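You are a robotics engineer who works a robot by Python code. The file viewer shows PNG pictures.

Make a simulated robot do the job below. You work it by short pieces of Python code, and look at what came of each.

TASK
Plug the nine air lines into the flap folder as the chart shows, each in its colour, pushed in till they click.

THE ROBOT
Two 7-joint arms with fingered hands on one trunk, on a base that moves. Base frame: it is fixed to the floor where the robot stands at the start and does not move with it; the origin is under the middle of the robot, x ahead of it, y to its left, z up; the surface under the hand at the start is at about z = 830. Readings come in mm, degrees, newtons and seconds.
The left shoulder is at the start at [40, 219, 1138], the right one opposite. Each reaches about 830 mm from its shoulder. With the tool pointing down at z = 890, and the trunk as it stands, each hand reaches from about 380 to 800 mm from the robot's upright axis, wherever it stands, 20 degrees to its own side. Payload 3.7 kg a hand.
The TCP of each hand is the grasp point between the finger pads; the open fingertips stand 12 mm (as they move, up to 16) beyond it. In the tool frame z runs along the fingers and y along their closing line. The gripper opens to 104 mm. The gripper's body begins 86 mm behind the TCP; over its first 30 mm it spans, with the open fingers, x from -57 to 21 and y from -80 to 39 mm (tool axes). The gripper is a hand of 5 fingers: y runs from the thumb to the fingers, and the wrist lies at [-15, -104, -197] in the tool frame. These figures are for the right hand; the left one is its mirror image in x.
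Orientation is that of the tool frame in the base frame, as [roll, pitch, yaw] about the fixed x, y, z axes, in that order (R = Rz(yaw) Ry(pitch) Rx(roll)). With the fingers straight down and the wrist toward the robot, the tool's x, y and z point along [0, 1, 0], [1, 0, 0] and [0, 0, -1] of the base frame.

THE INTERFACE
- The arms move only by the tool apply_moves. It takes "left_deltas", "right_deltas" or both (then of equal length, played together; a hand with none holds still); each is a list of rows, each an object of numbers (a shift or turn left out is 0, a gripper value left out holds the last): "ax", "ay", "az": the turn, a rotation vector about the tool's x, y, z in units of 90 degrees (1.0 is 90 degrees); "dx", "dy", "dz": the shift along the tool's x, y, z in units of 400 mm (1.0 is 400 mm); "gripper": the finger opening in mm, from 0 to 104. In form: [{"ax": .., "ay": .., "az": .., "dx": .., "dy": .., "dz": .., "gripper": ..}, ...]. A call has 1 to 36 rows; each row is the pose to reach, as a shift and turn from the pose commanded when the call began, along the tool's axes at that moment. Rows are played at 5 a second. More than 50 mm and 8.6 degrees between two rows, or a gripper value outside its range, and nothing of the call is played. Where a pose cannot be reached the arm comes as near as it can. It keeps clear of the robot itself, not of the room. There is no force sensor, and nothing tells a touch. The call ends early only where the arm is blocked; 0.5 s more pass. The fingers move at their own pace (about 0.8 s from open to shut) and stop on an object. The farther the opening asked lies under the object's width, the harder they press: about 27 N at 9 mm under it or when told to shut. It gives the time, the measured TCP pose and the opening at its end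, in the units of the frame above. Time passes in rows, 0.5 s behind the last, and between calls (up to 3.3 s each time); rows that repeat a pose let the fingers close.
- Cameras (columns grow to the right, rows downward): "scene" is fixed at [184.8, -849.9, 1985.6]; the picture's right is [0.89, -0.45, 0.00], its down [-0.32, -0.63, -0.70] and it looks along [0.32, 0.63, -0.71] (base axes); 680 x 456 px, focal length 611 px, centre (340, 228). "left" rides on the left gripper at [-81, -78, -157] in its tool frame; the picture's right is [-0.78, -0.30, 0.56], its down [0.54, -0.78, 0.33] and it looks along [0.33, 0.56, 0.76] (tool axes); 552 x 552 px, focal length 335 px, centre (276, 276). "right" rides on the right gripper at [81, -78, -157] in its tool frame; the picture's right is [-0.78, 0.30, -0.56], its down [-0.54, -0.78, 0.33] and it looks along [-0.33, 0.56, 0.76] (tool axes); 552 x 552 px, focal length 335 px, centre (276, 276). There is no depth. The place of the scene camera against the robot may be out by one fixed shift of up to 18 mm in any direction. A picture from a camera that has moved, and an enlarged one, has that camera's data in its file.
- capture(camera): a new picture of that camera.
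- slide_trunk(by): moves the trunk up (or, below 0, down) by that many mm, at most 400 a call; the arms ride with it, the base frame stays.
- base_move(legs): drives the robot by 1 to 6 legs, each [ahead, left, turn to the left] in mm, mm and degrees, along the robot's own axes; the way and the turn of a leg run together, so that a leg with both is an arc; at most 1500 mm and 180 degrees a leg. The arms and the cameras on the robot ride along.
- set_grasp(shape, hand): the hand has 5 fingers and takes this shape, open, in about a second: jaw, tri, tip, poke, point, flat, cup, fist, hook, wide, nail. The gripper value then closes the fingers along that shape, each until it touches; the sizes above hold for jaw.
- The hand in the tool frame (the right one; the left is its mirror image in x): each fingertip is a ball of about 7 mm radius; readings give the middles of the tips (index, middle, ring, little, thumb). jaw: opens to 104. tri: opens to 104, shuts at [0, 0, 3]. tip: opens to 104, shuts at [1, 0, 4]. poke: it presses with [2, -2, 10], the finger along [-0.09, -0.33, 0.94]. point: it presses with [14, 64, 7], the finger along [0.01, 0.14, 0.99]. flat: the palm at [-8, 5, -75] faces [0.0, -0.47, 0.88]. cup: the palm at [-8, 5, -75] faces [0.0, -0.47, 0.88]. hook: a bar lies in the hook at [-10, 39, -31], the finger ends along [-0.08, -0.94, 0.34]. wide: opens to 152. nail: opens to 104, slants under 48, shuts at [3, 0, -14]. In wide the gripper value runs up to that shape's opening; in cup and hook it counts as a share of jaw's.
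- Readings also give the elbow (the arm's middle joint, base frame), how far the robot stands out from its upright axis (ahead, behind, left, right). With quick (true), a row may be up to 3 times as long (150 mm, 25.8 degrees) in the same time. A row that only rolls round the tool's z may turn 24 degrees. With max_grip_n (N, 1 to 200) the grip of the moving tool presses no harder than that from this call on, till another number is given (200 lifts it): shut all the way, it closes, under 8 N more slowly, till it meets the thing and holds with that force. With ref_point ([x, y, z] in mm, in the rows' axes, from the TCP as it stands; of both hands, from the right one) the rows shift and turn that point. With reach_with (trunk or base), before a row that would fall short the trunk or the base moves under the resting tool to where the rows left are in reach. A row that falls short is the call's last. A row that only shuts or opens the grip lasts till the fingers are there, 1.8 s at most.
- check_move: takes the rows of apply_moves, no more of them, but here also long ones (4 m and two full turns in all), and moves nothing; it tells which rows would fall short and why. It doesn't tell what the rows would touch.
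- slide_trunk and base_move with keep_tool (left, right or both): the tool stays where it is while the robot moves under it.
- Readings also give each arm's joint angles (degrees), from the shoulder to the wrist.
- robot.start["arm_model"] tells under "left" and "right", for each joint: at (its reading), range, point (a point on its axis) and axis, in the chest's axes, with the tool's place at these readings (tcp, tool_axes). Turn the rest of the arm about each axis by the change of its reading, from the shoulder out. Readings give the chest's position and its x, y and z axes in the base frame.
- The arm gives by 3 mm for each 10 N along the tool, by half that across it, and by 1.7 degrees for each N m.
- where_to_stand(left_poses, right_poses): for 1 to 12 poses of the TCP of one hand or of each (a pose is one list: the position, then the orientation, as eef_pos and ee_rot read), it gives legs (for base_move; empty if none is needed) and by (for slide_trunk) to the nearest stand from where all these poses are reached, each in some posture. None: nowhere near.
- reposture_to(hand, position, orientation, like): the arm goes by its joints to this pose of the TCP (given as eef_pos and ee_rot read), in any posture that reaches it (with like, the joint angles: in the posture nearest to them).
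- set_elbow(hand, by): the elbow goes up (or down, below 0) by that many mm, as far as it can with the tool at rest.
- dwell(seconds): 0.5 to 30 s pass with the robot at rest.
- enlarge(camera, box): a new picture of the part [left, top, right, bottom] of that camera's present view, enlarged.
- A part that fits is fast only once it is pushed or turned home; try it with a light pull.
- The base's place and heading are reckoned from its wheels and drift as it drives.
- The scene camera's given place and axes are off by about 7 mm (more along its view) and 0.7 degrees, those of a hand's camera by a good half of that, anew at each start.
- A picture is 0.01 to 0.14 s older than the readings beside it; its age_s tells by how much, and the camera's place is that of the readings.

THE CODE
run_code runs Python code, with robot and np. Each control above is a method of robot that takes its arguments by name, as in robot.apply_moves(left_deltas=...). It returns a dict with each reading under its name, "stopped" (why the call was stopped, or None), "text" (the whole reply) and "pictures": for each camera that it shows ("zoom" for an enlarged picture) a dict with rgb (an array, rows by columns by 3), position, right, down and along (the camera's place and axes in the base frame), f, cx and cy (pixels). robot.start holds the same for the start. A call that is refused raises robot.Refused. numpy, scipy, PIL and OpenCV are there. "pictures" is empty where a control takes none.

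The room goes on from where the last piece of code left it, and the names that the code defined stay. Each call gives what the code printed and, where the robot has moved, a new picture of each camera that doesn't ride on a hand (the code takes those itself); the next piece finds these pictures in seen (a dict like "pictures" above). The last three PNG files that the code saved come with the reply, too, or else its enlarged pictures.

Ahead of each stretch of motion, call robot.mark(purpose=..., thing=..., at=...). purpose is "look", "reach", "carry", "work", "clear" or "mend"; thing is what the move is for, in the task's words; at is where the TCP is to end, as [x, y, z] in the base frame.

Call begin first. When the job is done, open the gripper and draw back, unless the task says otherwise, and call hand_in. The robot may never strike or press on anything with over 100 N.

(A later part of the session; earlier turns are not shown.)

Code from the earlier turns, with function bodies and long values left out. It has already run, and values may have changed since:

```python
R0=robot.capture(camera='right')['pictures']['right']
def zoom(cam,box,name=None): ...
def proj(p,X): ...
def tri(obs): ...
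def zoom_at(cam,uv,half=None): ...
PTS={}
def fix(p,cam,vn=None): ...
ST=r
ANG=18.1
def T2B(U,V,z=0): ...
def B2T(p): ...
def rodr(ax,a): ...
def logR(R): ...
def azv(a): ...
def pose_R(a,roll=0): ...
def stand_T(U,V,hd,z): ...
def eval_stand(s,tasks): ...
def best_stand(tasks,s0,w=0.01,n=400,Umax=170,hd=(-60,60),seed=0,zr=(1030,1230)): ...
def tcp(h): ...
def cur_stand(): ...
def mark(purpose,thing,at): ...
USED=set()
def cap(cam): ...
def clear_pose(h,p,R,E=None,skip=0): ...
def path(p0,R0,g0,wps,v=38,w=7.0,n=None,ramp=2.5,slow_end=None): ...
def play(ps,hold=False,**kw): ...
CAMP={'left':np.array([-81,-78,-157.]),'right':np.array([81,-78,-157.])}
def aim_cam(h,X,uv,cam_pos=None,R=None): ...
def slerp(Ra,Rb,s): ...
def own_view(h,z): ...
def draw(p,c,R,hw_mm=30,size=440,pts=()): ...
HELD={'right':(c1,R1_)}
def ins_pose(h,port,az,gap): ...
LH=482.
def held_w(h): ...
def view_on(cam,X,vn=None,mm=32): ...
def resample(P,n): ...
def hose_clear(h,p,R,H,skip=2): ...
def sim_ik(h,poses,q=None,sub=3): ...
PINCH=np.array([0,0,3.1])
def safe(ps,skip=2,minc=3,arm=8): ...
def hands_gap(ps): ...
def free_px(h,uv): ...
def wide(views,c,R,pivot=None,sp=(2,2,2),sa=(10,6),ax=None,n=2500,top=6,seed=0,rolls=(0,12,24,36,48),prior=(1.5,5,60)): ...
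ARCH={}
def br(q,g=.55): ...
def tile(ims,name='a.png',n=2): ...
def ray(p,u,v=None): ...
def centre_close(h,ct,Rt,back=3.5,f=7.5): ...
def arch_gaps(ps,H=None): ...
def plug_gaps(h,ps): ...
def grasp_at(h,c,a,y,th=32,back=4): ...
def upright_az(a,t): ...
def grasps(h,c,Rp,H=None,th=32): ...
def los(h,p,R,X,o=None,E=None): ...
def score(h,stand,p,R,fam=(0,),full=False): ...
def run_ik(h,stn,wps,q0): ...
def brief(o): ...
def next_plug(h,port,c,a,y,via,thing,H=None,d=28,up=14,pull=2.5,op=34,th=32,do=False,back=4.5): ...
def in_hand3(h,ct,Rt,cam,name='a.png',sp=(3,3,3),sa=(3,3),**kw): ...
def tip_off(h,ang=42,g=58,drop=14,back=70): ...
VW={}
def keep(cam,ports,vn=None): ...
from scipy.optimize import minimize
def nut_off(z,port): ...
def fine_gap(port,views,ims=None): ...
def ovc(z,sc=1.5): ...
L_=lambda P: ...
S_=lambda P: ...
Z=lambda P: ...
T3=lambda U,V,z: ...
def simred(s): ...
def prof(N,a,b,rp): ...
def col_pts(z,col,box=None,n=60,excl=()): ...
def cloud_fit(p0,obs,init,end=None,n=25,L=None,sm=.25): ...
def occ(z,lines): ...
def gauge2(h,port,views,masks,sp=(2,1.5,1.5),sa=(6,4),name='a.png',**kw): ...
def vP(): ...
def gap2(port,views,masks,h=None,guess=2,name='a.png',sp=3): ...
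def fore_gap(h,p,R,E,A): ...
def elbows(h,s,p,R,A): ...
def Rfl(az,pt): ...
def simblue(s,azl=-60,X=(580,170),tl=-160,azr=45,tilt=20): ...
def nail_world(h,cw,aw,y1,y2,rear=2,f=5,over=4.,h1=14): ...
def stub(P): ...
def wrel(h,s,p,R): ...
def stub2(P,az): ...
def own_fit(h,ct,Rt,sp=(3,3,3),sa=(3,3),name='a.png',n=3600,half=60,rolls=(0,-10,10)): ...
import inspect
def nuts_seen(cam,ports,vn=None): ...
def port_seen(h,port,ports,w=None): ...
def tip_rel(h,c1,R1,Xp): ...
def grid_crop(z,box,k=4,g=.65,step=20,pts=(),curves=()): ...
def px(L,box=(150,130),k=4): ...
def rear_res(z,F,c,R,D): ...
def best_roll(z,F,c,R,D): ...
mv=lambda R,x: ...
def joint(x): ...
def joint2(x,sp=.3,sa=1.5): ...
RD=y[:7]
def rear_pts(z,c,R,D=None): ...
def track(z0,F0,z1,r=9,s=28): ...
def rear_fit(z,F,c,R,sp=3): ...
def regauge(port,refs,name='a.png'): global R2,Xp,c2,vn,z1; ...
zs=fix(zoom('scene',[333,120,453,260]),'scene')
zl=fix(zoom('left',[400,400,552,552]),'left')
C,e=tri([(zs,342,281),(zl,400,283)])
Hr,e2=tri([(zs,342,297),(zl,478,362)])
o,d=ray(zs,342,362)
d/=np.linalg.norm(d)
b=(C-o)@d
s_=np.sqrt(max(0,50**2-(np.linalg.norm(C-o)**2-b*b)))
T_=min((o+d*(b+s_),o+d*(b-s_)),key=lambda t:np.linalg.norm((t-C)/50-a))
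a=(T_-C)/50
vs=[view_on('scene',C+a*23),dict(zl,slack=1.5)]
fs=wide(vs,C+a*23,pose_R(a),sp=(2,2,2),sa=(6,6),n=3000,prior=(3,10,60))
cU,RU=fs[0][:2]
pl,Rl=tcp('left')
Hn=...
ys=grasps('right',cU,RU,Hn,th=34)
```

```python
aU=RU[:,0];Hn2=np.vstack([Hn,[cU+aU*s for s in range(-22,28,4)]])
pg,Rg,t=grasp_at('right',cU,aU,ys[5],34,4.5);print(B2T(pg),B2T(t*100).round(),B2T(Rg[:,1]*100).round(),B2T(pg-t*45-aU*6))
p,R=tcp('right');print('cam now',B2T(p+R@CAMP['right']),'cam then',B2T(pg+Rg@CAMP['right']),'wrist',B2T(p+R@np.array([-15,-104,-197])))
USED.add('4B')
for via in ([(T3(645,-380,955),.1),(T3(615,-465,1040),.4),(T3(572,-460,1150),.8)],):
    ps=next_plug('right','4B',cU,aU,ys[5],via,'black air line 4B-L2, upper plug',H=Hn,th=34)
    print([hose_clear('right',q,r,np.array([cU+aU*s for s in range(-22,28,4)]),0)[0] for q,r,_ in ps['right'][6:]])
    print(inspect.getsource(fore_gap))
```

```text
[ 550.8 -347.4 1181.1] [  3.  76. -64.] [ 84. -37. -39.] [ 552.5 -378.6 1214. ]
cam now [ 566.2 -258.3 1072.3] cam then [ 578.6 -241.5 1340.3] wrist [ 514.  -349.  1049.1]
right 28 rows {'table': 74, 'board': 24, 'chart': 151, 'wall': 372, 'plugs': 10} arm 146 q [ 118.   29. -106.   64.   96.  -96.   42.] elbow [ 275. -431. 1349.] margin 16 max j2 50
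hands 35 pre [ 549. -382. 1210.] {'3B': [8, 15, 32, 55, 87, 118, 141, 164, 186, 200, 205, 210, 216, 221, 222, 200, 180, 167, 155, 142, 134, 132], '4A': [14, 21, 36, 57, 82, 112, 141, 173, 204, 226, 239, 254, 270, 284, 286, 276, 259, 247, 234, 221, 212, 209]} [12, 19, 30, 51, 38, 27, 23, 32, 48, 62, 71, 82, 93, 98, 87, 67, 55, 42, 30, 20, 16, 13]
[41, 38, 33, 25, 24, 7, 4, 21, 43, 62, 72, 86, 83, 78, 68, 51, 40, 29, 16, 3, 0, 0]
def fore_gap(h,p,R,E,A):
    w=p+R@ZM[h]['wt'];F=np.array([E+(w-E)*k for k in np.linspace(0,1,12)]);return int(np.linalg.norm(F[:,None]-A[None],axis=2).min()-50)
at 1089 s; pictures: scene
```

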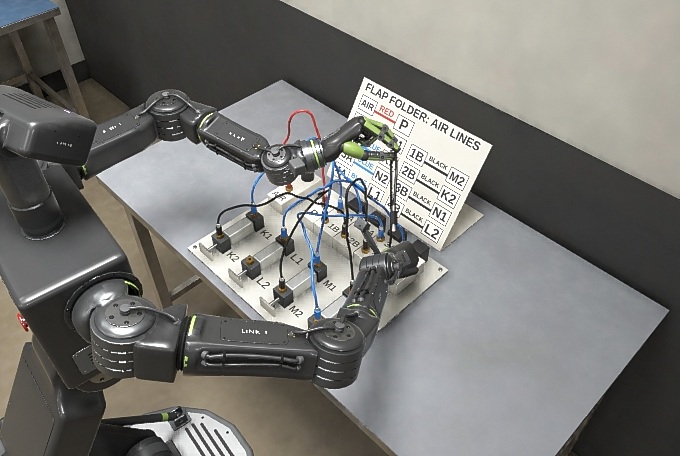

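```python
PB=np.array([cU+aU*s for s in range(-22,28,4)])
for via in ([(T3(648,-400,935),.05),(T3(625,-490,1020),.35),(T3(578,-480,1150),.8)],[(T3(648,-400,940),.1),(T3(622,-485,1035),.45),(T3(574,-465,1160),.85)]):
    ps=next_plug('right','4B',cU,aU,ys[5],via,'black air line 4B-L2, upper plug',H=Hn,th=34)
    print([hose_clear('right',q,r,PB,0)[0] for q,r,_ in ps['right'][6:]]);o=sim_ik('right',ps['right']);print([fore_gap('right',q,r,e[1],PB) for (q,r,_),e in zip(ps['right'],o)][6:])
```

```text
right 30 rows {'table': 74, 'board': 24, 'chart': 151, 'wall': 372, 'plugs': 10} arm 146 q [ 117.   29. -105.   64.   95.  -96.   42.] elbow [ 276. -431. 1347.] margin 15 max j2 49
hands 35 pre [ 549. -382. 1210.] {'3B': [8, 15, 31, 54, 86, 120, 148, 173, 198, 217, 224, 224, 226, 231, 234, 236, 226, 201, 180, 166, 154, 141, 134, 132], '4A': [14, 21, 36, 57, 82, 112, 141, 172, 203, 230, 245, 255, 268, 282, 295, 301, 293, 278, 259, 246, 233, 220, 212, 209]} [12, 19, 30, 50, 51, 52, 59, 63, 72, 82, 86, 88, 96, 104, 111, 112, 90, 68, 54, 41, 29, 20, 16, 13]
[40, 37, 33, 31, 30, 21, 25, 33, 50, 70, 82, 88, 97, 105, 100, 93, 73, 53, 40, 28, 15, 2, 0, 0]
[52, 50, 48, 47, 55, 73, 91, 102, 117, 132, 139, 143, 154, 167, 177, 184, 188, 191, 193, 191, 186, 175, 166, 162]
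right 30 rows {'table': 74, 'board': 24, 'chart': 151, 'wall': 372, 'plugs': 10} arm 146 q [ 118.   29. -106.   64.   96.  -96.   42.] elbow [ 275. -431. 1348.] margin 16 max j2 48
hands 35 pre [ 549. -382. 1210.] {'3B': [8, 15, 31, 52, 82, 114, 142, 162, 184, 202, 213, 214, 215, 219, 224, 227, 222, 198, 178, 165, 153, 141, 134, 132], '4A': [14, 21, 35, 55, 79, 108, 137, 165, 195, 222, 241, 250, 260, 272, 284, 293, 289, 275, 257, 245, 233, 220, 212, 209]} [12, 19, 29, 48, 49, 45, 49, 50, 56, 67, 76, 80, 87, 94, 102, 103, 86, 66, 53, 40, 29, 20, 16, 13]
[40, 37, 33, 29, 32, 20, 21, 26, 40, 60, 75, 81, 90, 96, 89, 84, 69, 51, 39, 27, 15, 2, 0, 0]
[52, 50, 48, 44, 48, 63, 79, 87, 102, 118, 130, 135, 146, 157, 169, 178, 185, 190, 193, 191, 186, 176, 166, 162]
at 1089 s; pictures: scene
```

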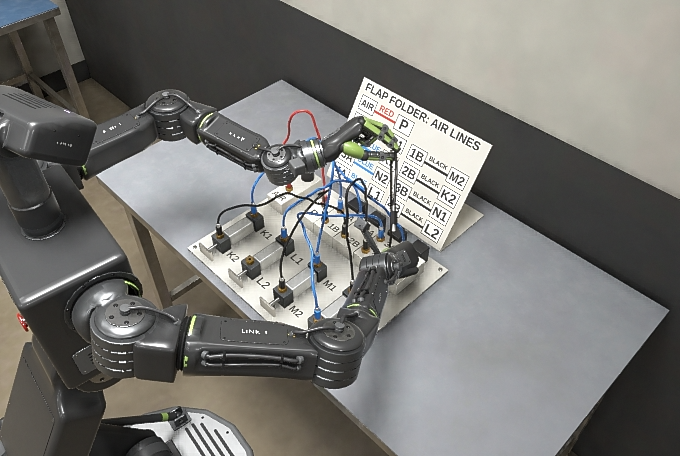

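```python
ps=next_plug('right','4B',cU,aU,ys[5],via,'black air line 4B-L2, upper plug',H=Hn,th=34,do=True)
p,R=tcp('right');ct=R.T@(cU-p);Rt=R.T@RU;print(ct)
ir=cap('right');il=cap('left');zs=view_on('scene',PTS['4B']+[0,0,13]);tile([ir['rgb'],il['rgb'],zs['rgb']],'b.png',3)
```

```text
right 30 rows {'table': 74, 'board': 24, 'chart': 151, 'wall': 372, 'plugs': 10} arm 146 q [ 118.   29. -106.   64.   96.  -96.   42.] elbow [ 275. -431. 1348.] margin 16 max j2 48
hands 35 pre [ 549. -382. 1210.] {'3B': [8, 15, 31, 52, 82, 114, 142, 162, 184, 202, 213, 214, 215, 219, 224, 227, 222, 198, 178, 165, 153, 141, 134, 132], '4A': [14, 21, 35, 55, 79, 108, 137, 165, 195, 222, 241, 250, 260, 272, 284, 293, 289, 275, 257, 245, 233, 220, 212, 209]} [12, 19, 29, 48, 49, 45, 49, 50, 56, 67, 76, 80, 87, 94, 102, 103, 86, 66, 53, 40, 29, 20, 16, 13]
right t 1096.6 tcp [ 549.  -346.9 1181.2] gap 34.9 q [ 119.   30. -107.   65.   97.  -95.   43.] elbow [ 267.5 -429.  1354.4] chest z 1219.4
   err [-1.8  0.4  0.1] [-0.1 -0.3  0.4]
[-2.3  1.6  6.2]
at 1097 s; pictures: scene, b.png
```

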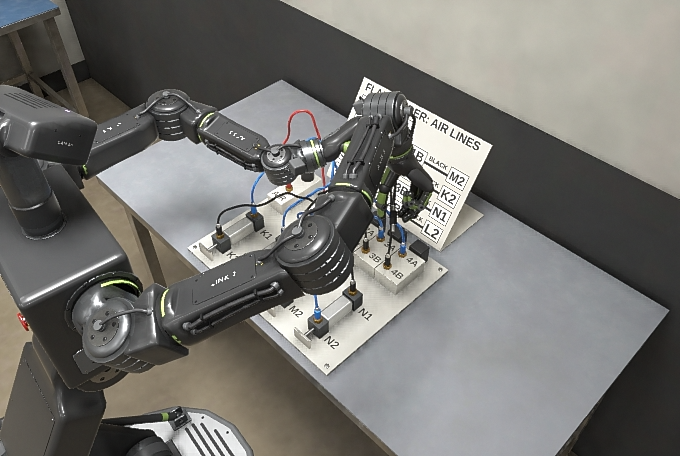

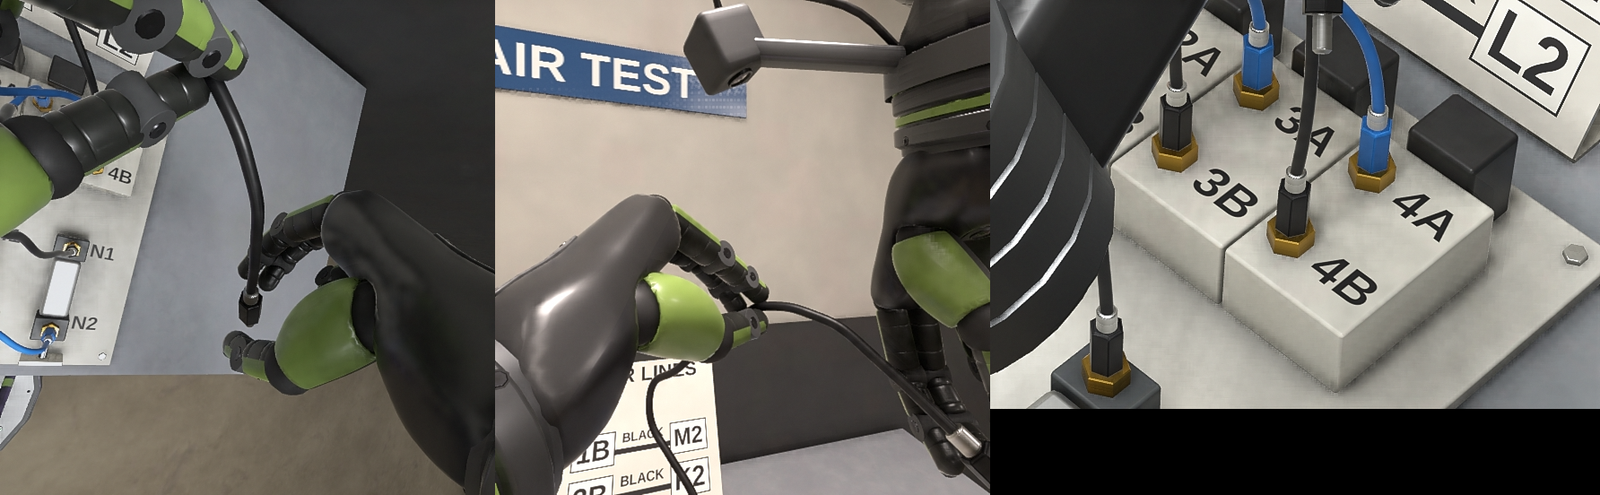

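```python
ims=[];VW['4B']=[];keep('scene',['4B']);fine_gap('4B',VW['4B'],ims);fine_gap('3B',[view_on('scene',PTS['3B']+[0,0,13])],ims);tile(ims,'b.png',2)
c,Rp=in_hand3('right',ct,Rt,'scene')
```

```text
4B kept scene 1452
4B front [[-0.18, 0.4, 1.03], [-0.32, 0.33, 0.43], [-0.15, 0.46, 0.12]] tilt [0.4 1.7] [88.]
3B front [[0.42, 0.55, 0.54], [0.21, 0.39, 1.03], [-0.05, 0.17, 1.33]] tilt [ 0.1 -0.3] [81.]
own [-1.   0.   5.4] [105.] other [-2.   0.7  6. ] [102.] -> [-1.2  0.3  5.9] theta 34.4 ay -0.9 | back 3.0 off-axis -0.6 side 0.3
at 1097 s; pictures: b.png, a.png
```

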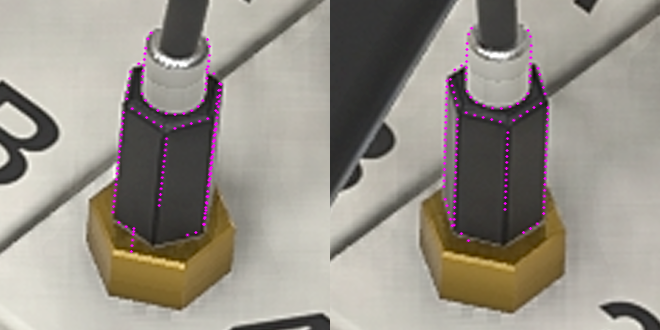

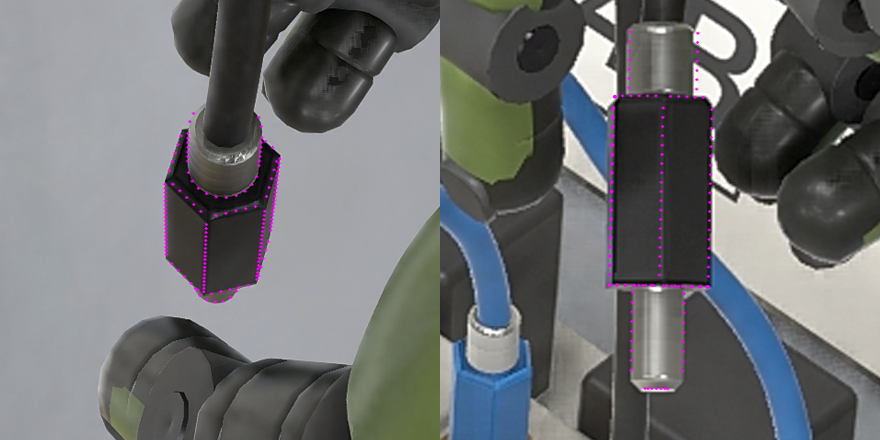

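```python
mark('reach','black air line 4B-L2, upper plug',tcp('right')[0])
cw,Rw=centre_close('right',c,Rp,back=4.3,f=9)
p,R=tcp('right');c,Rp=in_hand3('right',R.T@(cw-p),R.T@Rw,'scene');HELD['right']=(c.copy(),Rp.copy())
```

```text
right t 1099.0 tcp [ 553.6 -343.9 1180.3] gap 5.6 q [ 119.   30. -107.   65.   97.  -95.   42.] elbow [ 269.  -427.2 1354.3] chest z 1219.4
[9.3, 5.0, 3.8] [-9.5, 7.5, 3.9] [0.7, -13.8, 2.4]
own [-3.5 -2.5  4.1] [42.] other [-6.6 -5.   5.9] [71.] -> [-4.1 -2.   5. ] theta 32.6 ay 1.7 | back 3.8 off-axis 2.4 side -2.0
at 1099 s; pictures: scene, a.png
```

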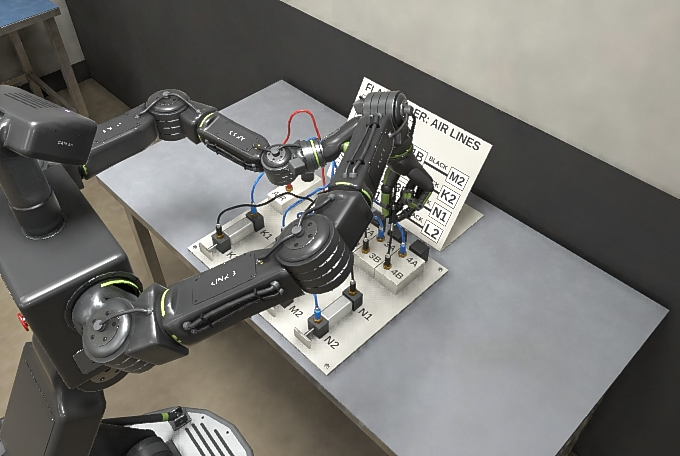

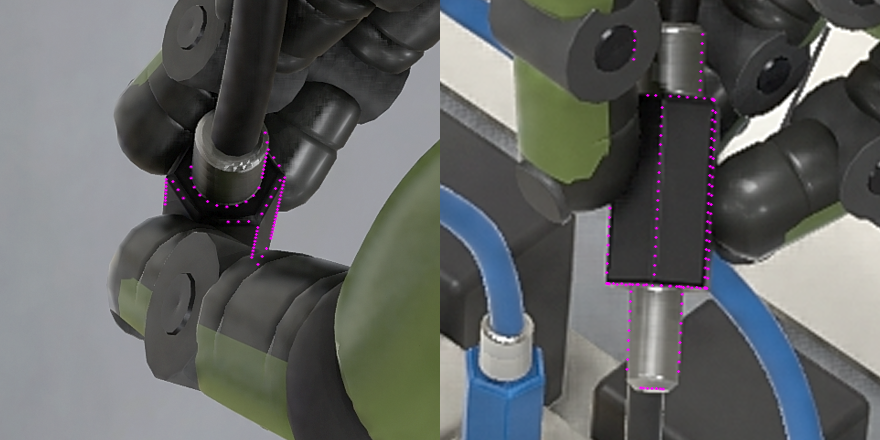

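```python
from scipy.spatial import cKDTree
OB=np.vstack([resample(ARCH[k],int(np.linalg.norm(np.diff(ARCH[k],axis=0),axis=1).sum()/2)) for k in ('3B','3A','1B','2B','4A','1A')]);OK_=np.concatenate([[k]*int(np.linalg.norm(np.diff(ARCH[k],axis=0),axis=1).sum()/2) for k in ('3B','3A','1B','2B','4A','1A')]);KD=cKDTree(OB)
def rod_relax(P,A0,tA,B0,tB,L=482,kc=2.,it=250,grav=1/220.**3):
    n=len(P);hh=L/(n-1);fixA=np.array([A0-tA*hh,A0]);fixB=np.array([B0,B0-tB*hh])   # tA,tB point from the collar along the hose
    def f(x):
        Q=np.vstack([fixA,x.reshape(-1,3),fixB]);G=np.zeros_like(Q);d2=Q[2:]-2*Q[1:-1]+Q[:-2];E=.5*(d2**2).sum()/hh**3;g=d2/hh**3;G[2:]+=g;G[1:-1]-=2*g;G[:-2]+=g
        d=np.diff(Q,axis=0);l=np.linalg.norm(d,axis=1);ks=.02;E+=.5*ks*((l-hh)**2).sum();g=(ks*(l-hh)/l)[:,None]*d;G[1:]+=g;G[:-1]-=g
        E+=grav*hh*Q[:,2].sum();G[:,2]+=grav*hh
        for w in (0,.5):
            M=Q[:-1]*(1-w)+Q[1:]*w;dd,i=KD.query(M);m=dd<10;v=(M[m]-OB[i[m]])/dd[m,None];E+=.5*kc*1e-4*((10-dd[m])**2).sum();g=np.zeros_like(M);g[m]=-kc*1e-4*(10-dd[m])[:,None]*v;G[:-1]+=g*(1-w);G[1:]+=g*w
        return E*1e3,G[2:-2].ravel()*1e3
    x=P[1:-1].ravel()
    for k in range(it//25):
        x=minimize(f,x,jac=True,method='L-BFGS-B',bounds=list(zip(x-3,x+3)),options=dict(maxiter=40)).x
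    return np.vstack([A0,x.reshape(-1,3),B0])
def rod_run(P,poses,it=150,every=1,hand=True):
    c,Rp=HELD['right'];A0=PTS['4B']+[0,0,36];out=[]
    for j,(q,r) in enumerate(poses):
        B0=q+r@(c-Rp[:,0]*23);tB=-r@Rp[:,0];D=B0-P[-1];m=max(1,int(np.linalg.norm(D)/8));t0=(P[-2]-P[-1]);t0/=np.linalg.norm(t0);B_=P[-1].copy()
        for s in np.arange(1,m+1)/m:
            tt=t0*(1-s)+tB*s;tt/=np.linalg.norm(tt);Bs=B_+D*s;P=P+np.outer(np.linspace(0,1,len(P))**4,Bs-P[-1]);P=rod_relax(P,A0,np.array([0,0,1.]),Bs,tt,it=it//3)
        P=rod_relax(P,A0,np.array([0,0,1.]),B0,tB,it=it);dd,i=KD.query(resample(P,120));con={}
        for a,b in zip(dd,i):
            if a<11: con[str(OK_[b])]=B2T(OB[b]).round().astype(int).tolist()
        out.append(P)
        if j%every==0: print(j,B2T(q).round().astype(int).tolist(),'top',B2T(P[P[:,2].argmax()]).round().astype(int).tolist(),con,'hand',hose_clear('right',q,r,resample(P,80)[:-4],2))
    return out
p,R=tcp('right');cw,Rw=held_w('right');H0=resample(np.array([PTS['4B']+[0,0,36],PTS['4B']+[0,0,120],pl+T2B(25,25,-70),pl+T2B(14,14,-10),pl,(pl+cw)/2+[0,0,16],cw-Rw[:,0]*23]),41)
print(np.linalg.norm(np.diff(H0,axis=0),axis=1).sum())
import time;t0=time.time();Hs0=rod_run(H0,[(p,R)],it=600)[0];print(time.time()-t0)
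stn=stand_T(*cur_stand());print(cur_stand())
for az in range(0,91,15):
    pI,RI=ins_pose('right','L2',az,-14);print(az,int(score('right',stn,pI,RI)),clear_pose('right',pI,RI,skip=2),arch_gaps({'right':[(pI,RI,0)]}))
```

```text
450.24693833994235
0 [554, -344, 1180] top [625, -271, 1246] {} hand (21, 8)
0.4954190254211426
[  20.8  -42.7   -6.9 1219.4]
0 -29 {'table': 81, 'board': 28, 'chart': 393, 'wall': 635, 'plugs': 58} {}
15 -12 {'table': 81, 'board': 27, 'chart': 384, 'wall': 633, 'plugs': 56} {}
30 0 {'table': 81, 'board': 29, 'chart': 375, 'wall': 622, 'plugs': 59} {}
45 10 {'table': 81, 'board': 32, 'chart': 367, 'wall': 610, 'plugs': 48} {}
60 23 {'table': 81, 'board': 31, 'chart': 358, 'wall': 600, 'plugs': 33} {'r:1B': (30, 14)}
75 25 {'table': 81, 'board': 31, 'chart': 351, 'wall': 593, 'plugs': 24} {'r:1B': (18, 14)}
90 27 {'table': 81, 'board': 31, 'chart': 347, 'wall': 589, 'plugs': 29} {'r:1B': (21, 14)}
at 1099 s; pictures: none, as the robot has not moved
```

```python
def route(az,vias,gap=8,last=(-8,-2,22)):
    pI,RI=ins_pose('right','L2',az,gap);p0,R0_=tcp('right');wl=[]
    for P,s,*e in vias:
        Rv=slerp(R0_,RI,s) if not e else slerp(R0_,ins_pose('right','L2',e[0],gap)[1],s);wl.append((T3(*P),Rv,0,24))
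    return path(p0,R0_,0,wl+[(pI+T2B(*last),RI,0,18),(pI,RI,0,12)])
cands={'A':(60,[((480,-340,1085),.45,75),((375,-270,1025),1,75),((352,-150,1000),1,70),((378,-55,985),1)]),
 'B':(60,[((480,-320,1110),.5,75),((400,-220,1060),1,75),((390,-110,1030),1,70),((400,-45,990),1)]),
 'C':(60,[((470,-350,1085),.45,75),((330,-280,1010),1,75),((295,-160,980),1,70),((340,-55,975),1)])}
RR_={}
for k,(az,v) in cands.items():
    print('=====',k);pr=route(az,v);print('reach',[int(score('right',stn,q,r)) for q,r,_ in pr]);print(arch_gaps({'right':pr}),plug_gaps('right',{'right':pr}));RR_[k]=rod_run(Hs0,[a[:2] for a in pr],every=3)
    print([B2T(x).round().astype(int).tolist() for x in RR_[k][-1][::4]])
```

```text
===== A
reach [23, 27, 20, 25, 30, 35, 32, 25, 18, 11, 6, 1, -99, -99, -99, -99, -99, -99, -99, 0, 4, 7, 11, 15, 19, 19, 20, 21, 21]
{'r:1B': (31, 14)} {'3A': 75, '2B': 87, '1B': 77, '1A': 162, '3B': 128, '4A': 110, 'P': 265, '2A': 162}
0 [551, -345, 1176] top [623, -273, 1243] {} hand (22, 8)
3 [515, -348, 1122] top [615, -268, 1208] {} hand (22, 8)
6 [469, -336, 1076] top [594, -269, 1175] {} hand (22, 4)
9 [411, -302, 1043] top [568, -265, 1143] {} hand (20, 4)
12 [368, -259, 1021] top [539, -259, 1120] {} hand (17, 4)
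15 [350, -189, 1006] top [523, -245, 1107] {} hand (7, 4)
18 [360, -118, 995] top [506, -225, 1096] {} hand (-2, 4)
21 [379, -53, 984] top [503, -207, 1081] {'3B': [548, -227, 1071]} hand (-7, 4)
24 [415, -22, 955] top [504, -205, 1067] {'3B': [545, -232, 1058]} hand (-12, 4)
27 [430, -17, 926] top [507, -210, 1056] {'3B': [542, -236, 1046], '1B': [472, -128, 1033]} hand (-7, 4)
[[652, -260, 919], [636, -262, 963], [605, -263, 1000], [567, -257, 1030], [529, -237, 1049], [499, -199, 1053], [477, -157, 1047], [459, -114, 1033], [445, -73, 1012], [434, -37, 983], [428, -16, 941]]
===== B
reach [23, 27, 21, 27, 33, 33, 26, 20, 13, 8, 3, 0, -99, -99, -99, 0, 2, 5, 9, 13, 16, 19, 19, 20, 21, 21]
{'r:1B': (31, 14)} {'3A': 73, '2B': 84, '1B': 59, '1A': 162, '3B': 121, '4A': 110, 'P': 265, '2A': 162}
0 [550, -343, 1177] top [623, -272, 1243] {} hand (22, 8)
3 [508, -329, 1132] top [604, -265, 1213] {} hand (22, 8)
6 [457, -306, 1096] top [570, -265, 1183] {} hand (20, 4)
9 [414, -250, 1071] top [553, -247, 1159] {} hand (15, 4)
12 [392, -188, 1051] top [535, -229, 1141] {} hand (8, 4)
15 [389, -118, 1033] top [523, -207, 1125] {'3B': [560, -214, 1118]} hand (0, 4)
18 [397, -55, 998] top [514, -199, 1098] {'3B': [553, -221, 1089]} hand (-4, 4)
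21 [417, -22, 956] top [512, -203, 1074] {'3B': [546, -230, 1063]} hand (-10, 4)
24 [430, -17, 926] top [508, -208, 1058] {'3B': [542, -236, 1046], '1B': [473, -128, 1034]} hand (-8, 4)
[[652, -260, 919], [635, -261, 963], [604, -262, 1000], [567, -257, 1030], [529, -236, 1050], [500, -198, 1055], [478, -156, 1049], [460, -114, 1034], [446, -73, 1013], [435, -37, 983], [428, -16, 941]]
===== C
reach [23, 27, 19, 24, 29, 34, 33, 26, 20, 13, 7, 2, -99, -99, -99, -99, -99, -99, -99, -99, -99, -99, -99, 1, 4, 8, 12, 16, 18, 19, 20, 21, 21]
{'r:1B': (31, 14)} {'3A': 103, '2B': 89, '1B': 115, '1A': 162, '3B': 141, '4A': 110, 'P': 265, '2A': 162}
0 [551, -345, 1176] top [623, -273, 1243] {} hand (22, 8)
3 [512, -354, 1126] top [613, -272, 1207] {} hand (22, 8)
6 [464, -348, 1080] top [590, -275, 1174] {} hand (22, 8)
9 [404, -323, 1045] top [564, -274, 1141] {} hand (21, 4)
12 [346, -291, 1018] top [534, -271, 1111] {} hand (20, 4)
15 [306, -246, 996] top [494, -265, 1088] {} hand (15, 4)
18 [293, -171, 981] top [466, -245, 1068] {} hand (5, 4)
21 [317, -103, 977] top [438, -214, 1061] {} hand (-5, 4)
24 [346, -48, 974] top [440, -186, 1052] {'3B': [539, -240, 1031]} hand (-9, 4)
27 [399, -24, 959] top [449, -175, 1050] {'3B': [539, -241, 1030]} hand (-8, 4)
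30 [428, -17, 934] top [477, -197, 1045] {'3B': [539, -240, 1031]} hand (-2, 4)
[[652, -260, 919], [634, -262, 963], [600, -263, 997], [559, -258, 1022], [519, -238, 1037], [486, -204, 1043], [461, -162, 1040], [445, -118, 1030], [435, -75, 1012], [430, -37, 983], [428, -16, 941]]
at 1099 s; pictures: none, as the robot has not moved
```

```python
s0=cur_stand()
def keyposes(az,a1,a2,a3):
    o=[tcp('right')]
    for P,a in (((375,-270,1025),a1),((352,-150,1000),a2),((378,-55,985),a3)): o.append((T3(*P),ins_pose('right','L2',a,8)[1]))
    return o+[ins_pose('right','L2',az,-14)]
for az,aa in ((20,(60,45,28)),(30,(62,48,35)),(40,(65,52,42)),(50,(70,60,52))):
    kp=keyposes(az,*aa);tasks=[('right',[k],(0,)) for k in kp];s,sc=best_stand(tasks,s0,w=.03,n=450,zr=(1215,1225));print(az,s.round(),sc)
```

```text
20 [-178.  -85.   33. 1225.] [4. 8. 4. 4. 9.]
30 [-195. -142.   40. 1224.] [ 7.  6.  6.  6. 14.]
40 [-121. -201.   17. 1215.] [ 7.  6.  9.  7. 11.]
50 [-132. -286.   26. 1225.] [10.  9. 12. 13.  9.]
at 1099 s; pictures: none, as the robot has not moved
```

```python
for az,aa in ((20,(55,42,28)),(30,(60,48,35)),(40,(65,52,42))):
    kp=keyposes(az,*aa)[1:];tasks=[('right',[k],(0,)) for k in kp]
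    for w in (.03,.08):
        s,sc=best_stand(tasks,s0,w=w,n=400,zr=(1215,1225));print(az,w,s.round(),sc)
for s in ((-100,-43,-7),(-120,-43,-7),(-140,-43,-7),(-110,-50,5),(-110,-50,15)):
    for az,aa in ((30,(60,48,35)),(40,(65,52,42))):
        print(s,az,np.round(eval_stand((*s,1220),[('right',[k],(0,)) for k in keyposes(az,*aa)[1:]])))
```

```text
20 0.03 [-178.  204.  -16. 1225.] [54. 44. 36. 35.]
20 0.08 [-148.  209.  -21. 1215.] [56. 41. 36. 34.]
30 0.03 [-174.  141.  -14. 1225.] [52. 37. 35. 36.]
30 0.08 [-173.  137.  -14. 1223.] [52. 37. 35. 35.]
40 0.03 [-200.   58.   -7. 1225.] [50. 35. 35. 35.]
40 0.08 [-148.  123.  -18. 1217.] [53. 35. 39. 35.]
(-100, -43, -7) 30 [19. 16. 12. -1.]
(-100, -43, -7) 40 [21. 16. 17. 12.]
(-120, -43, -7) 30 [24. 20. 14. -4.]
(-120, -43, -7) 40 [25. 20. 20.  9.]
(-140, -43, -7) 30 [28. 25. 17. -8.]
(-140, -43, -7) 40 [30. 24. 22.  6.]
(-110, -50, 5) 30 [12.  9.  7. 13.]
(-110, -50, 5) 40 [13.  9. 12. 20.]
(-110, -50, 15) 30 [5. 2. 1. 9.]
(-110, -50, 15) 40 [ 7.  1.  7. 15.]
at 1099 s; pictures: none, as the robot has not moved
```

```python
for s in ((-110,40,-7),(-120,60,-7),(-130,80,-7),(-110,80,-7),(-120,110,-7)):
    for az,aa in ((25,(58,45,30)),(32,(60,48,36))):
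        print(s,az,np.round(eval_stand((*s,1220),[('right',[k],(0,)) for k in keyposes(az,*aa)[1:]])))
def route2(az,p0,R0_,vias,gap=8,last=(-8,-2,22)):
    pI,RI=ins_pose('right','L2',az,gap);return path(p0,R0_,0,[(T3(*P),ins_pose('right','L2',a,gap)[1],0,24) for P,a in vias]+[(pI+T2B(*last),RI,0,18),(pI,RI,0,12)])
dS=T2B(-140,115,0);Rm=ins_pose('right','L2',62,8)[1];pm=T3(515,-385,1050)
p1=path(*tcp('right'),0,[(pm,Rm,0,24)]);p2=[(pm+dS*s,Rm,0) for s in np.linspace(0,1,9)[1:]]
for az,aa in ((25,(42,28)),(32,(46,35))):
    p3=route2(az,pm+dS,Rm,[((345,-160,1005),aa[0]),((375,-58,982),aa[1])]);print(az,arch_gaps({'right':p1+p2+p3}),plug_gaps('right',{'right':p1+p2+p3}),[int(score('right',stn,q,r)) for q,r,_ in p1])
    rr=rod_run(Hs0,[a[:2] for a in p1+p2+p3]+[ins_pose('right','L2',az,-14)],every=3)
```

```text
(-110, 40, -7) 25 [26. 15. 13. 17.]
(-110, 40, -7) 32 [26. 15. 17. 22.]
(-120, 60, -7) 25 [30. 17. 15. 19.]
(-120, 60, -7) 32 [30. 17. 20. 24.]
(-130, 80, -7) 25 [34. 19. 18. 22.]
(-130, 80, -7) 32 [35. 19. 23. 27.]
(-110, 80, -7) 25 [30. 15. 15. 19.]
(-110, 80, -7) 32 [30. 15. 20. 24.]
(-120, 110, -7) 25 [35. 18. 19. 22.]
(-120, 110, -7) 32 [36. 18. 24. 27.]
25 {} {'3A': 85, '2B': 88, '1B': 80, '1A': 162, '3B': 120, '4A': 110, 'P': 265, '2A': 162} [23, 28, 23, 30, 37, 40, 37, 34, 32, 32]
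0 [553, -345, 1177] top [624, -272, 1243] {} hand (22, 8)
3 [539, -359, 1132] top [619, -278, 1216] {} hand (23, 8)
6 [524, -375, 1081] top [610, -288, 1183] {} hand (24, 8)
9 [515, -385, 1050] top [599, -299, 1165] {} hand (25, 8)
12 [463, -342, 1050] top [589, -290, 1159] {} hand (23, 8)
15 [410, -299, 1050] top [555, -283, 1145] {} hand (23, 8)
18 [373, -266, 1048] top [510, -273, 1134] {} hand (22, 4)
21 [347, -210, 1023] top [515, -255, 1115] {} hand (20, 4)
24 [349, -146, 1001] top [495, -234, 1100] {} hand (17, 4)
27 [370, -75, 987] top [493, -211, 1085] {} hand (12, 4)
30 [400, -31, 964] top [496, -200, 1070] {'3B': [545, -231, 1059]} hand (8, 4)
33 [427, -18, 933] top [501, -201, 1058] {'3B': [543, -235, 1048]} hand (5, 4)
36 [429, -18, 902] top [500, -205, 1044] {'3B': [540, -239, 1035], '1B': [463, -128, 1019]} hand (5, 4)
32 {} {'3A': 85, '2B': 88, '1B': 80, '1A': 162, '3B': 120, '4A': 110, 'P': 265, '2A': 162} [23, 28, 23, 30, 37, 40, 37, 34, 32, 32]
0 [553, -345, 1177] top [624, -272, 1243] {} hand (22, 8)
3 [539, -359, 1132] top [619, -278, 1216] {} hand (23, 8)
6 [524, -375, 1081] top [610, -288, 1183] {} hand (24, 8)
9 [515, -385, 1050] top [599, -299, 1165] {} hand (25, 8)
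12 [463, -342, 1050] top [589, -290, 1159] {} hand (23, 8)
15 [410, -299, 1050] top [555, -283, 1145] {} hand (23, 8)
18 [373, -266, 1048] top [510, -273, 1134] {} hand (22, 4)
21 [348, -213, 1024] top [516, -256, 1116] {} hand (20, 4)
24 [347, -154, 1003] top [496, -236, 1101] {} hand (15, 4)
27 [366, -86, 990] top [495, -216, 1088] {} hand (9, 4)
30 [390, -39, 971] top [496, -202, 1073] {'3B': [546, -230, 1061]} hand (5, 4)
33 [423, -19, 943] top [501, -203, 1062] {'3B': [544, -234, 1052]} hand (1, 4)
36 [430, -18, 924] top [505, -210, 1053] {'3B': [541, -237, 1043], '1B': [471, -128, 1031]} hand (2, 4)
at 1099 s; pictures: none, as the robot has not moved
```

```python
SN=np.array([-125,75,-6.9,1220]);dS=T2B(SN[0]-s0[0],SN[1]-s0[1],0);pm=T3(518,-386,1050)
rel=tip_off('left',ang=20,g=56,drop=8,back=100);pe,Re=rel[-1][:2];print(B2T(pe),len(rel))
def spect_new(h,X,SN,p0,R0_,q0,az_rng,H,other,el_rng=(16,36),dist=(260,420),n=6000,seed=0,top=4):
    g=np.random.default_rng(seed);stn=stand_T(*SN);out=[];res=[];o_='left' if h=='right' else 'right';Hs=np.vstack([H]+[PTS[n_]+np.outer([5,15,25],[0,0,1]) for n_ in USED])
    for i in range(n):
        az=g.uniform(*az_rng);el=np.radians(g.uniform(*el_rng));d=g.uniform(*dist);u=azv(az+ANG)*np.cos(el)+np.array([0,0,np.sin(el)]);o=X+d*u;uv=(g.uniform(50,510),g.uniform(50,510))
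        if not free_px(h,uv): continue
        t=(Hs-X)@u;m=(t>25)&(t<d)
        if m.any() and np.linalg.norm(Hs[m]-X-t[m,None]*u,axis=1).min()<20: continue
        p,R=aim_cam(h,X,uv,o,rodr(-u,g.normal()*.5)@R0_);rot=np.degrees(np.linalg.norm(logR(R@R0_.T)));out.append((np.linalg.norm(p-p0)+1.5*rot+.4*d+3*np.degrees(el),p,R,uv,(round(az),round(np.degrees(el)),round(d)),rot))
    out.sort(key=lambda a:a[0])
    for cost,p,R,uv,info,rot in out:
        if min(clear_pose(h,p,R).values())<45 or los(h,p,R,X)<20 or hose_clear(h,p,R,H,0)[0]<35 or hands_gap({h:[(p,R)],o_:[other]})<60 or score(h,stn,p,R)<15: continue
        o=run_ik(h,stn,[(p,R)],q0);E=T2B(*o[-1][4])
        if o[-1][2]<8 or o[-1][1]>78 or min(clear_pose(h,p,R,E).values())<25: continue
        print('spectator',B2T(p).round(),'z',B2T(R[:,2]*100).round(),'uv',np.round(uv),'az,el,dist',info,'turn',round(rot),brief(o));res.append((p,R))
        if len(res)>=top: break
    return res
HA=np.vstack([resample(A,150) for A in ARCH.values()]);ql=sim_ik('left',rel)[-1][0]
sp_=spect_new('left',PTS['L2']+[0,0,10],SN,pe+dS,Re,ql,(52,84),HA,ins_pose('right','L2',27,-14))
```

```text
[ 578.3 -180.8 1235.2] 10
spectator [550. 166. 919.] z [-10. -91. -39.] uv [475. 496.] az,el,dist (75, 31, 353) turn 57 [43,15,E1178]
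at 1099 s; pictures: none, as the robot has not moved
```

```python
sp_=spect_new('left',PTS['L2']+[0,0,10],SN,pe+dS,Re,ql,(45,86),HA,ins_pose('right','L2',27,-14),el_rng=(20,48),dist=(300,520),n=14000,top=6)
for p_,R_2 in sp_: print(clear_pose('left',p_,R_2),arch_gaps({'left':[(p_,R_2,0)]}))
```

```text
spectator [ 375.  163. 1028.] z [-80. -60.  -6.] uv [382. 109.] az,el,dist (65, 45, 344) turn 115 [40,12,E1213]
spectator [473. 163. 991.] z [-31. -81. -50.] uv [406. 361.] az,el,dist (66, 45, 379) turn 93 [42,33,E1229]
spectator [543. 233. 957.] z [-12. -97. -19.] uv [404. 461.] az,el,dist (77, 26, 443) turn 67 [49,11,E1178]
spectator [563. 179. 959.] z [-16. -81. -56.] uv [418. 510.] az,el,dist (57, 39, 393) turn 84 [37,29,E1197]
spectator [520. 226. 946.] z [-29. -82. -49.] uv [477. 418.] az,el,dist (69, 34, 411) turn 78 [46,10,E1187]
spectator [ 576.  220. 1062.] z [-13. -87. -47.] uv [359. 459.] az,el,dist (62, 43, 498) turn 83 [42,28,E1237]
{'table': 158, 'board': 112, 'chart': 379, 'wall': 508, 'plugs': 79} {}
{'table': 145, 'board': 103, 'chart': 331, 'wall': 508, 'plugs': 84} {}
{'table': 83, 'board': 121, 'chart': 284, 'wall': 471, 'plugs': 115} {}
{'table': 115, 'board': 85, 'chart': 251, 'wall': 456, 'plugs': 70} {}
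{'table': 95, 'board': 108, 'chart': 289, 'wall': 490, 'plugs': 107} {}
{'table': 210, 'board': 189, 'chart': 302, 'wall': 443, 'plugs': 169} {}
at 1099 s; pictures: none, as the robot has not moved
```

```python
SP=sp_[2]
ps={'left':rel};ok=safe(ps);print(hands_gap(ps),arch_gaps(ps))
if ok and hands_gap(ps)>20:
    mark('clear','black air line 4B-L2',pe);play(ps)
il=cap('left');ir=cap('right');tile([il['rgb'],ir['rgb']],'a.png',2);print(ST['right_fingertips'])
```

```text
left 10 rows {'table': 330, 'board': 276, 'chart': 336, 'wall': 409, 'plugs': 231} arm 241 q [105.  29. -98. 106.  17. -39. 122.] elbow [ 379.  276. 1294.] margin 32 max j2 29
32 {}
left t 1102.1 tcp [ 578.6 -179.4 1235.4] gap 54.2 q [104.  29. -96. 106.  17. -40. 120.] elbow [ 376.6  278.5 1293.2] chest z 1222.6
   err [0.3 1.4 0.2] [-0.1 -0.   0.2]
[[9.6, 3.9, 2.5], [-8.9, 9.4, 4.2], [-25.4, -6.3, -64.2], [-37.0, -5.7, -70.7], [0.3, -13.2, 1.6]]
at 1102 s; pictures: scene, a.png
```

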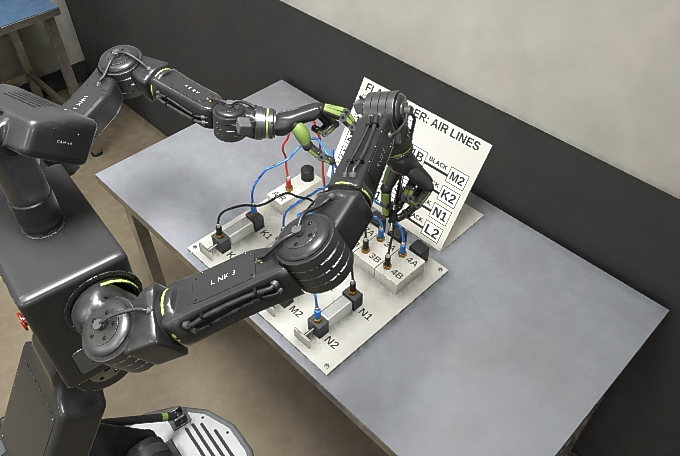

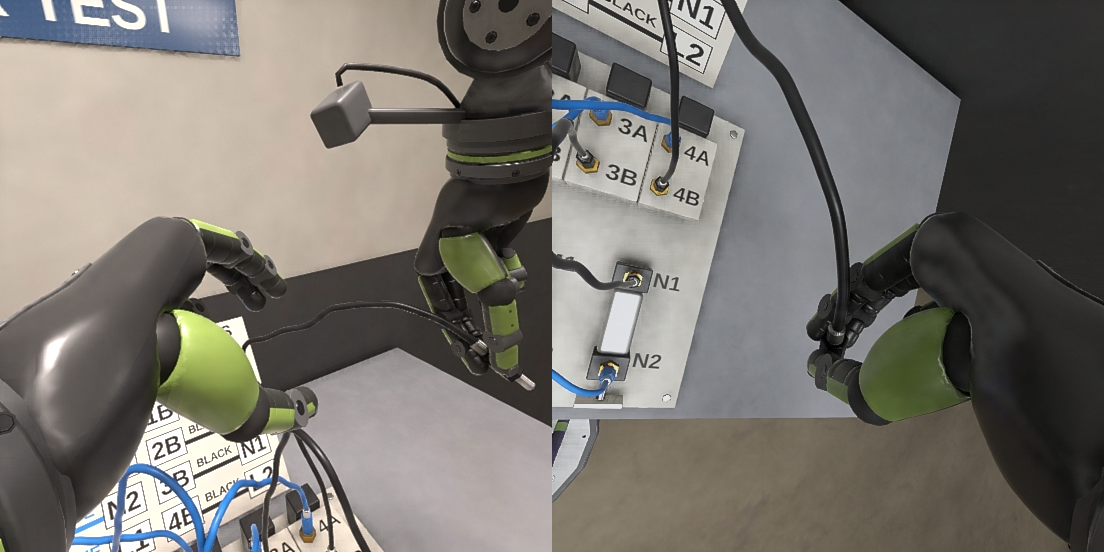

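```python
Lm=T3(615,10,1235);RLm=slerp(tcp('left')[1],SP[1],.35)
ps={'right':path(*tcp('right'),0,[(pm,Rm,0,24)]),'left':path(*tcp('left'),56,[(Lm,RLm,56,26)])};N=max(map(len,ps.values()));ps={g:v+[v[-1]]*(N-len(v)) for g,v in ps.items()}
ok=safe(ps);print(hands_gap(ps),arch_gaps(ps))
ride={'right':[(pm+dS*s,Rm,0) for s in np.linspace(0,1,9)],'left':[(Lm+dS*s,RLm,56) for s in np.linspace(0,1,9)]};print(arch_gaps(ride),plug_gaps('right',ride))
if ok and hands_gap(ps)>25:
    mark('carry','black air line 4B-L2',pm);play(ps);print(ST['right_fingertips'])
ir=cap('right');il=cap('left');tile([il['rgb'],ir['rgb']],'a.png',2)
```

```text
right 10 rows {'table': 229, 'board': 206, 'chart': 353, 'wall': 450, 'plugs': 182} arm 334 q [ 105.   73. -109.  112.   65.  -43.   86.] elbow [ 112. -572. 1243.] margin 21 max j2 72
left 10 rows {'table': 389, 'board': 318, 'chart': 339, 'wall': 415, 'plugs': 291} arm 311 q [ 130.   51. -131.  103.   59.   -1.  109.] elbow [ 285.  387. 1350.] margin 15 max j2 51
59 {}
{} {'3A': 86, '2B': 249, '1B': 159, '1A': 219, '3B': 120, '4A': 233, 'P': 412, '2A': 335}
right t 1105.3 tcp [ 515.5 -387.7 1051.2] gap 5.6 q [ 105.   74. -109.  112.   66.  -44.   86.] elbow [ 104.8 -566.9 1240.5] chest z 1220.1
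   err [-2.5 -1.7  1.2] [-0.3  0.2 -0.2]
left t 1105.3 tcp [ 613.8    8.9 1234.7] gap 53.9 q [ 130.   51. -130.  103.   59.   -2.  109.] elbow [ 285.7  387.7 1346.3] chest z 1220.1
   err [-1.2 -1.1 -0.3] [0.2 0.  0.1]
[[8.2, 2.6, 4.1], [-8.9, 9.4, 4.2], [-25.4, -6.3, -64.2], [-37.0, -5.7, -70.7], [0.1, -12.6, 2.3]]
at 1105 s; pictures: scene, a.png
```

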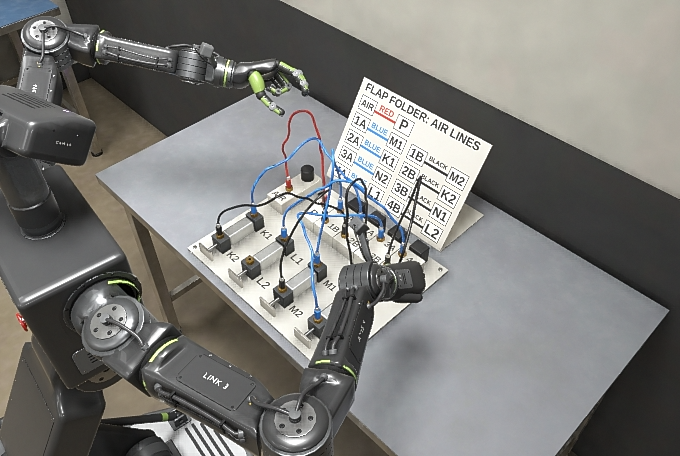

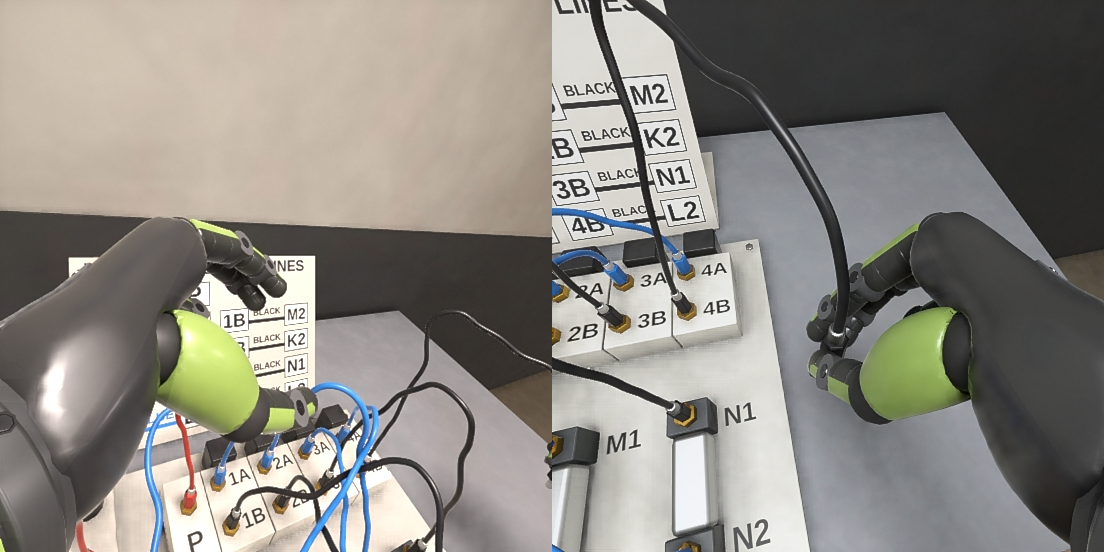

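```python
c,Rp=HELD['right'];uvh=proj(own_view('right',R0),c-Rp[:,0]*13)
zh=own_view('right',zoom_at('right',uvh,46));grid_crop(zh,(150,130,400,420),g=.55).save('a.png');zz=own_view('right',zoom_at('right',uvh,70));tile([np.asarray(br(zz,.55))],'b.png',1)
```

```text
at 1105 s; pictures: a.png, b.png
```

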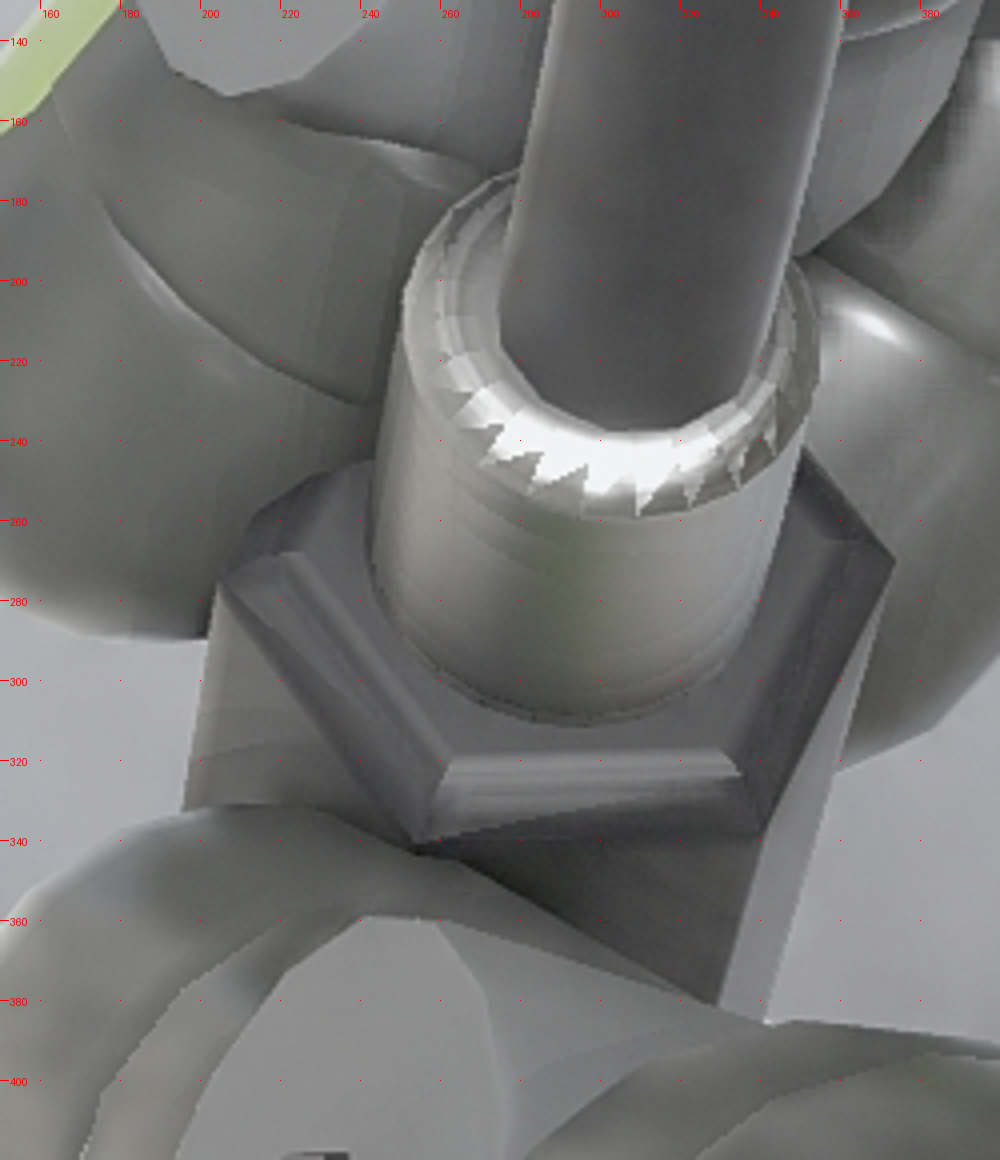

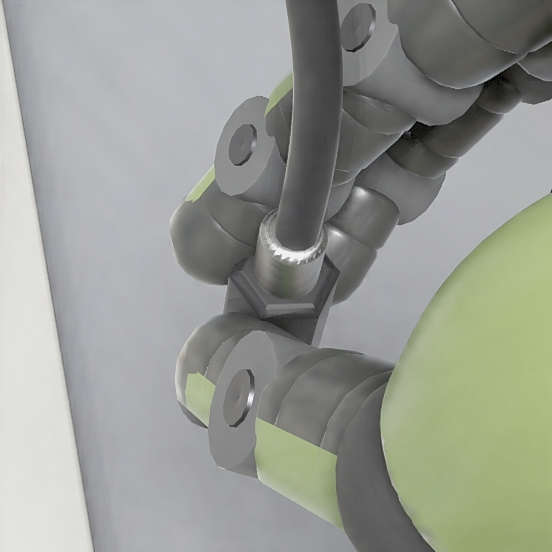

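```python
FH=dict(outer=px([(218,585),(417,847),(765,830),(895,561)]),inner=px([(451,760),(722,749)]),i0=1,
 base=px([(373,570),(395,630),(445,682),(510,715),(580,726),(640,717),(700,688),(745,635)]),
 rim=px([(403,310),(412,365),(440,425),(485,470),(540,500),(590,515),(640,517),(700,505),(750,478),(795,432),(818,375),(820,310),(808,275),(420,250),(455,207),(500,177)]),
 hose=px([(499,338),(535,392),(600,428),(660,430),(735,398),(762,345)]))
c2,R2=rear_fit(zh,FH,c,best_roll(zh,FH,c,Rp,RD));a=R2[:,0];n_=np.cross(a,[0,1,0]);n_/=np.linalg.norm(n_);print('back',(c2-PINCH)@a,'off',(c2-PINCH)@n_)
T=np.array(ST['right_fingertips'])
for i in (0,1,4): d=T[i]-c2;print(i,'along',round(d@a,1),'n',round(d@n_,1),'y',round(d[1],1),'rad',round(np.linalg.norm(d-a*(d@a)),1))
grid_crop(zh,(100,80,450,480),k=2,pts=rear_pts(zh,c2,R2)).save('a.png')
```

```text
in hand [-5.3 -1.8  5.8] theta 31.5 ay -5.1 rms 0.49
back 5.204494691878519 off 3.167299969639107
0 along -8.9 n -10.7 y 4.4 rad 11.3
1 along -0.5 n 3.8 y 11.2 rad 11.8
4 along -4.8 n -2.8 y -10.8 rad 11.6
at 1105 s; pictures: a.png
```

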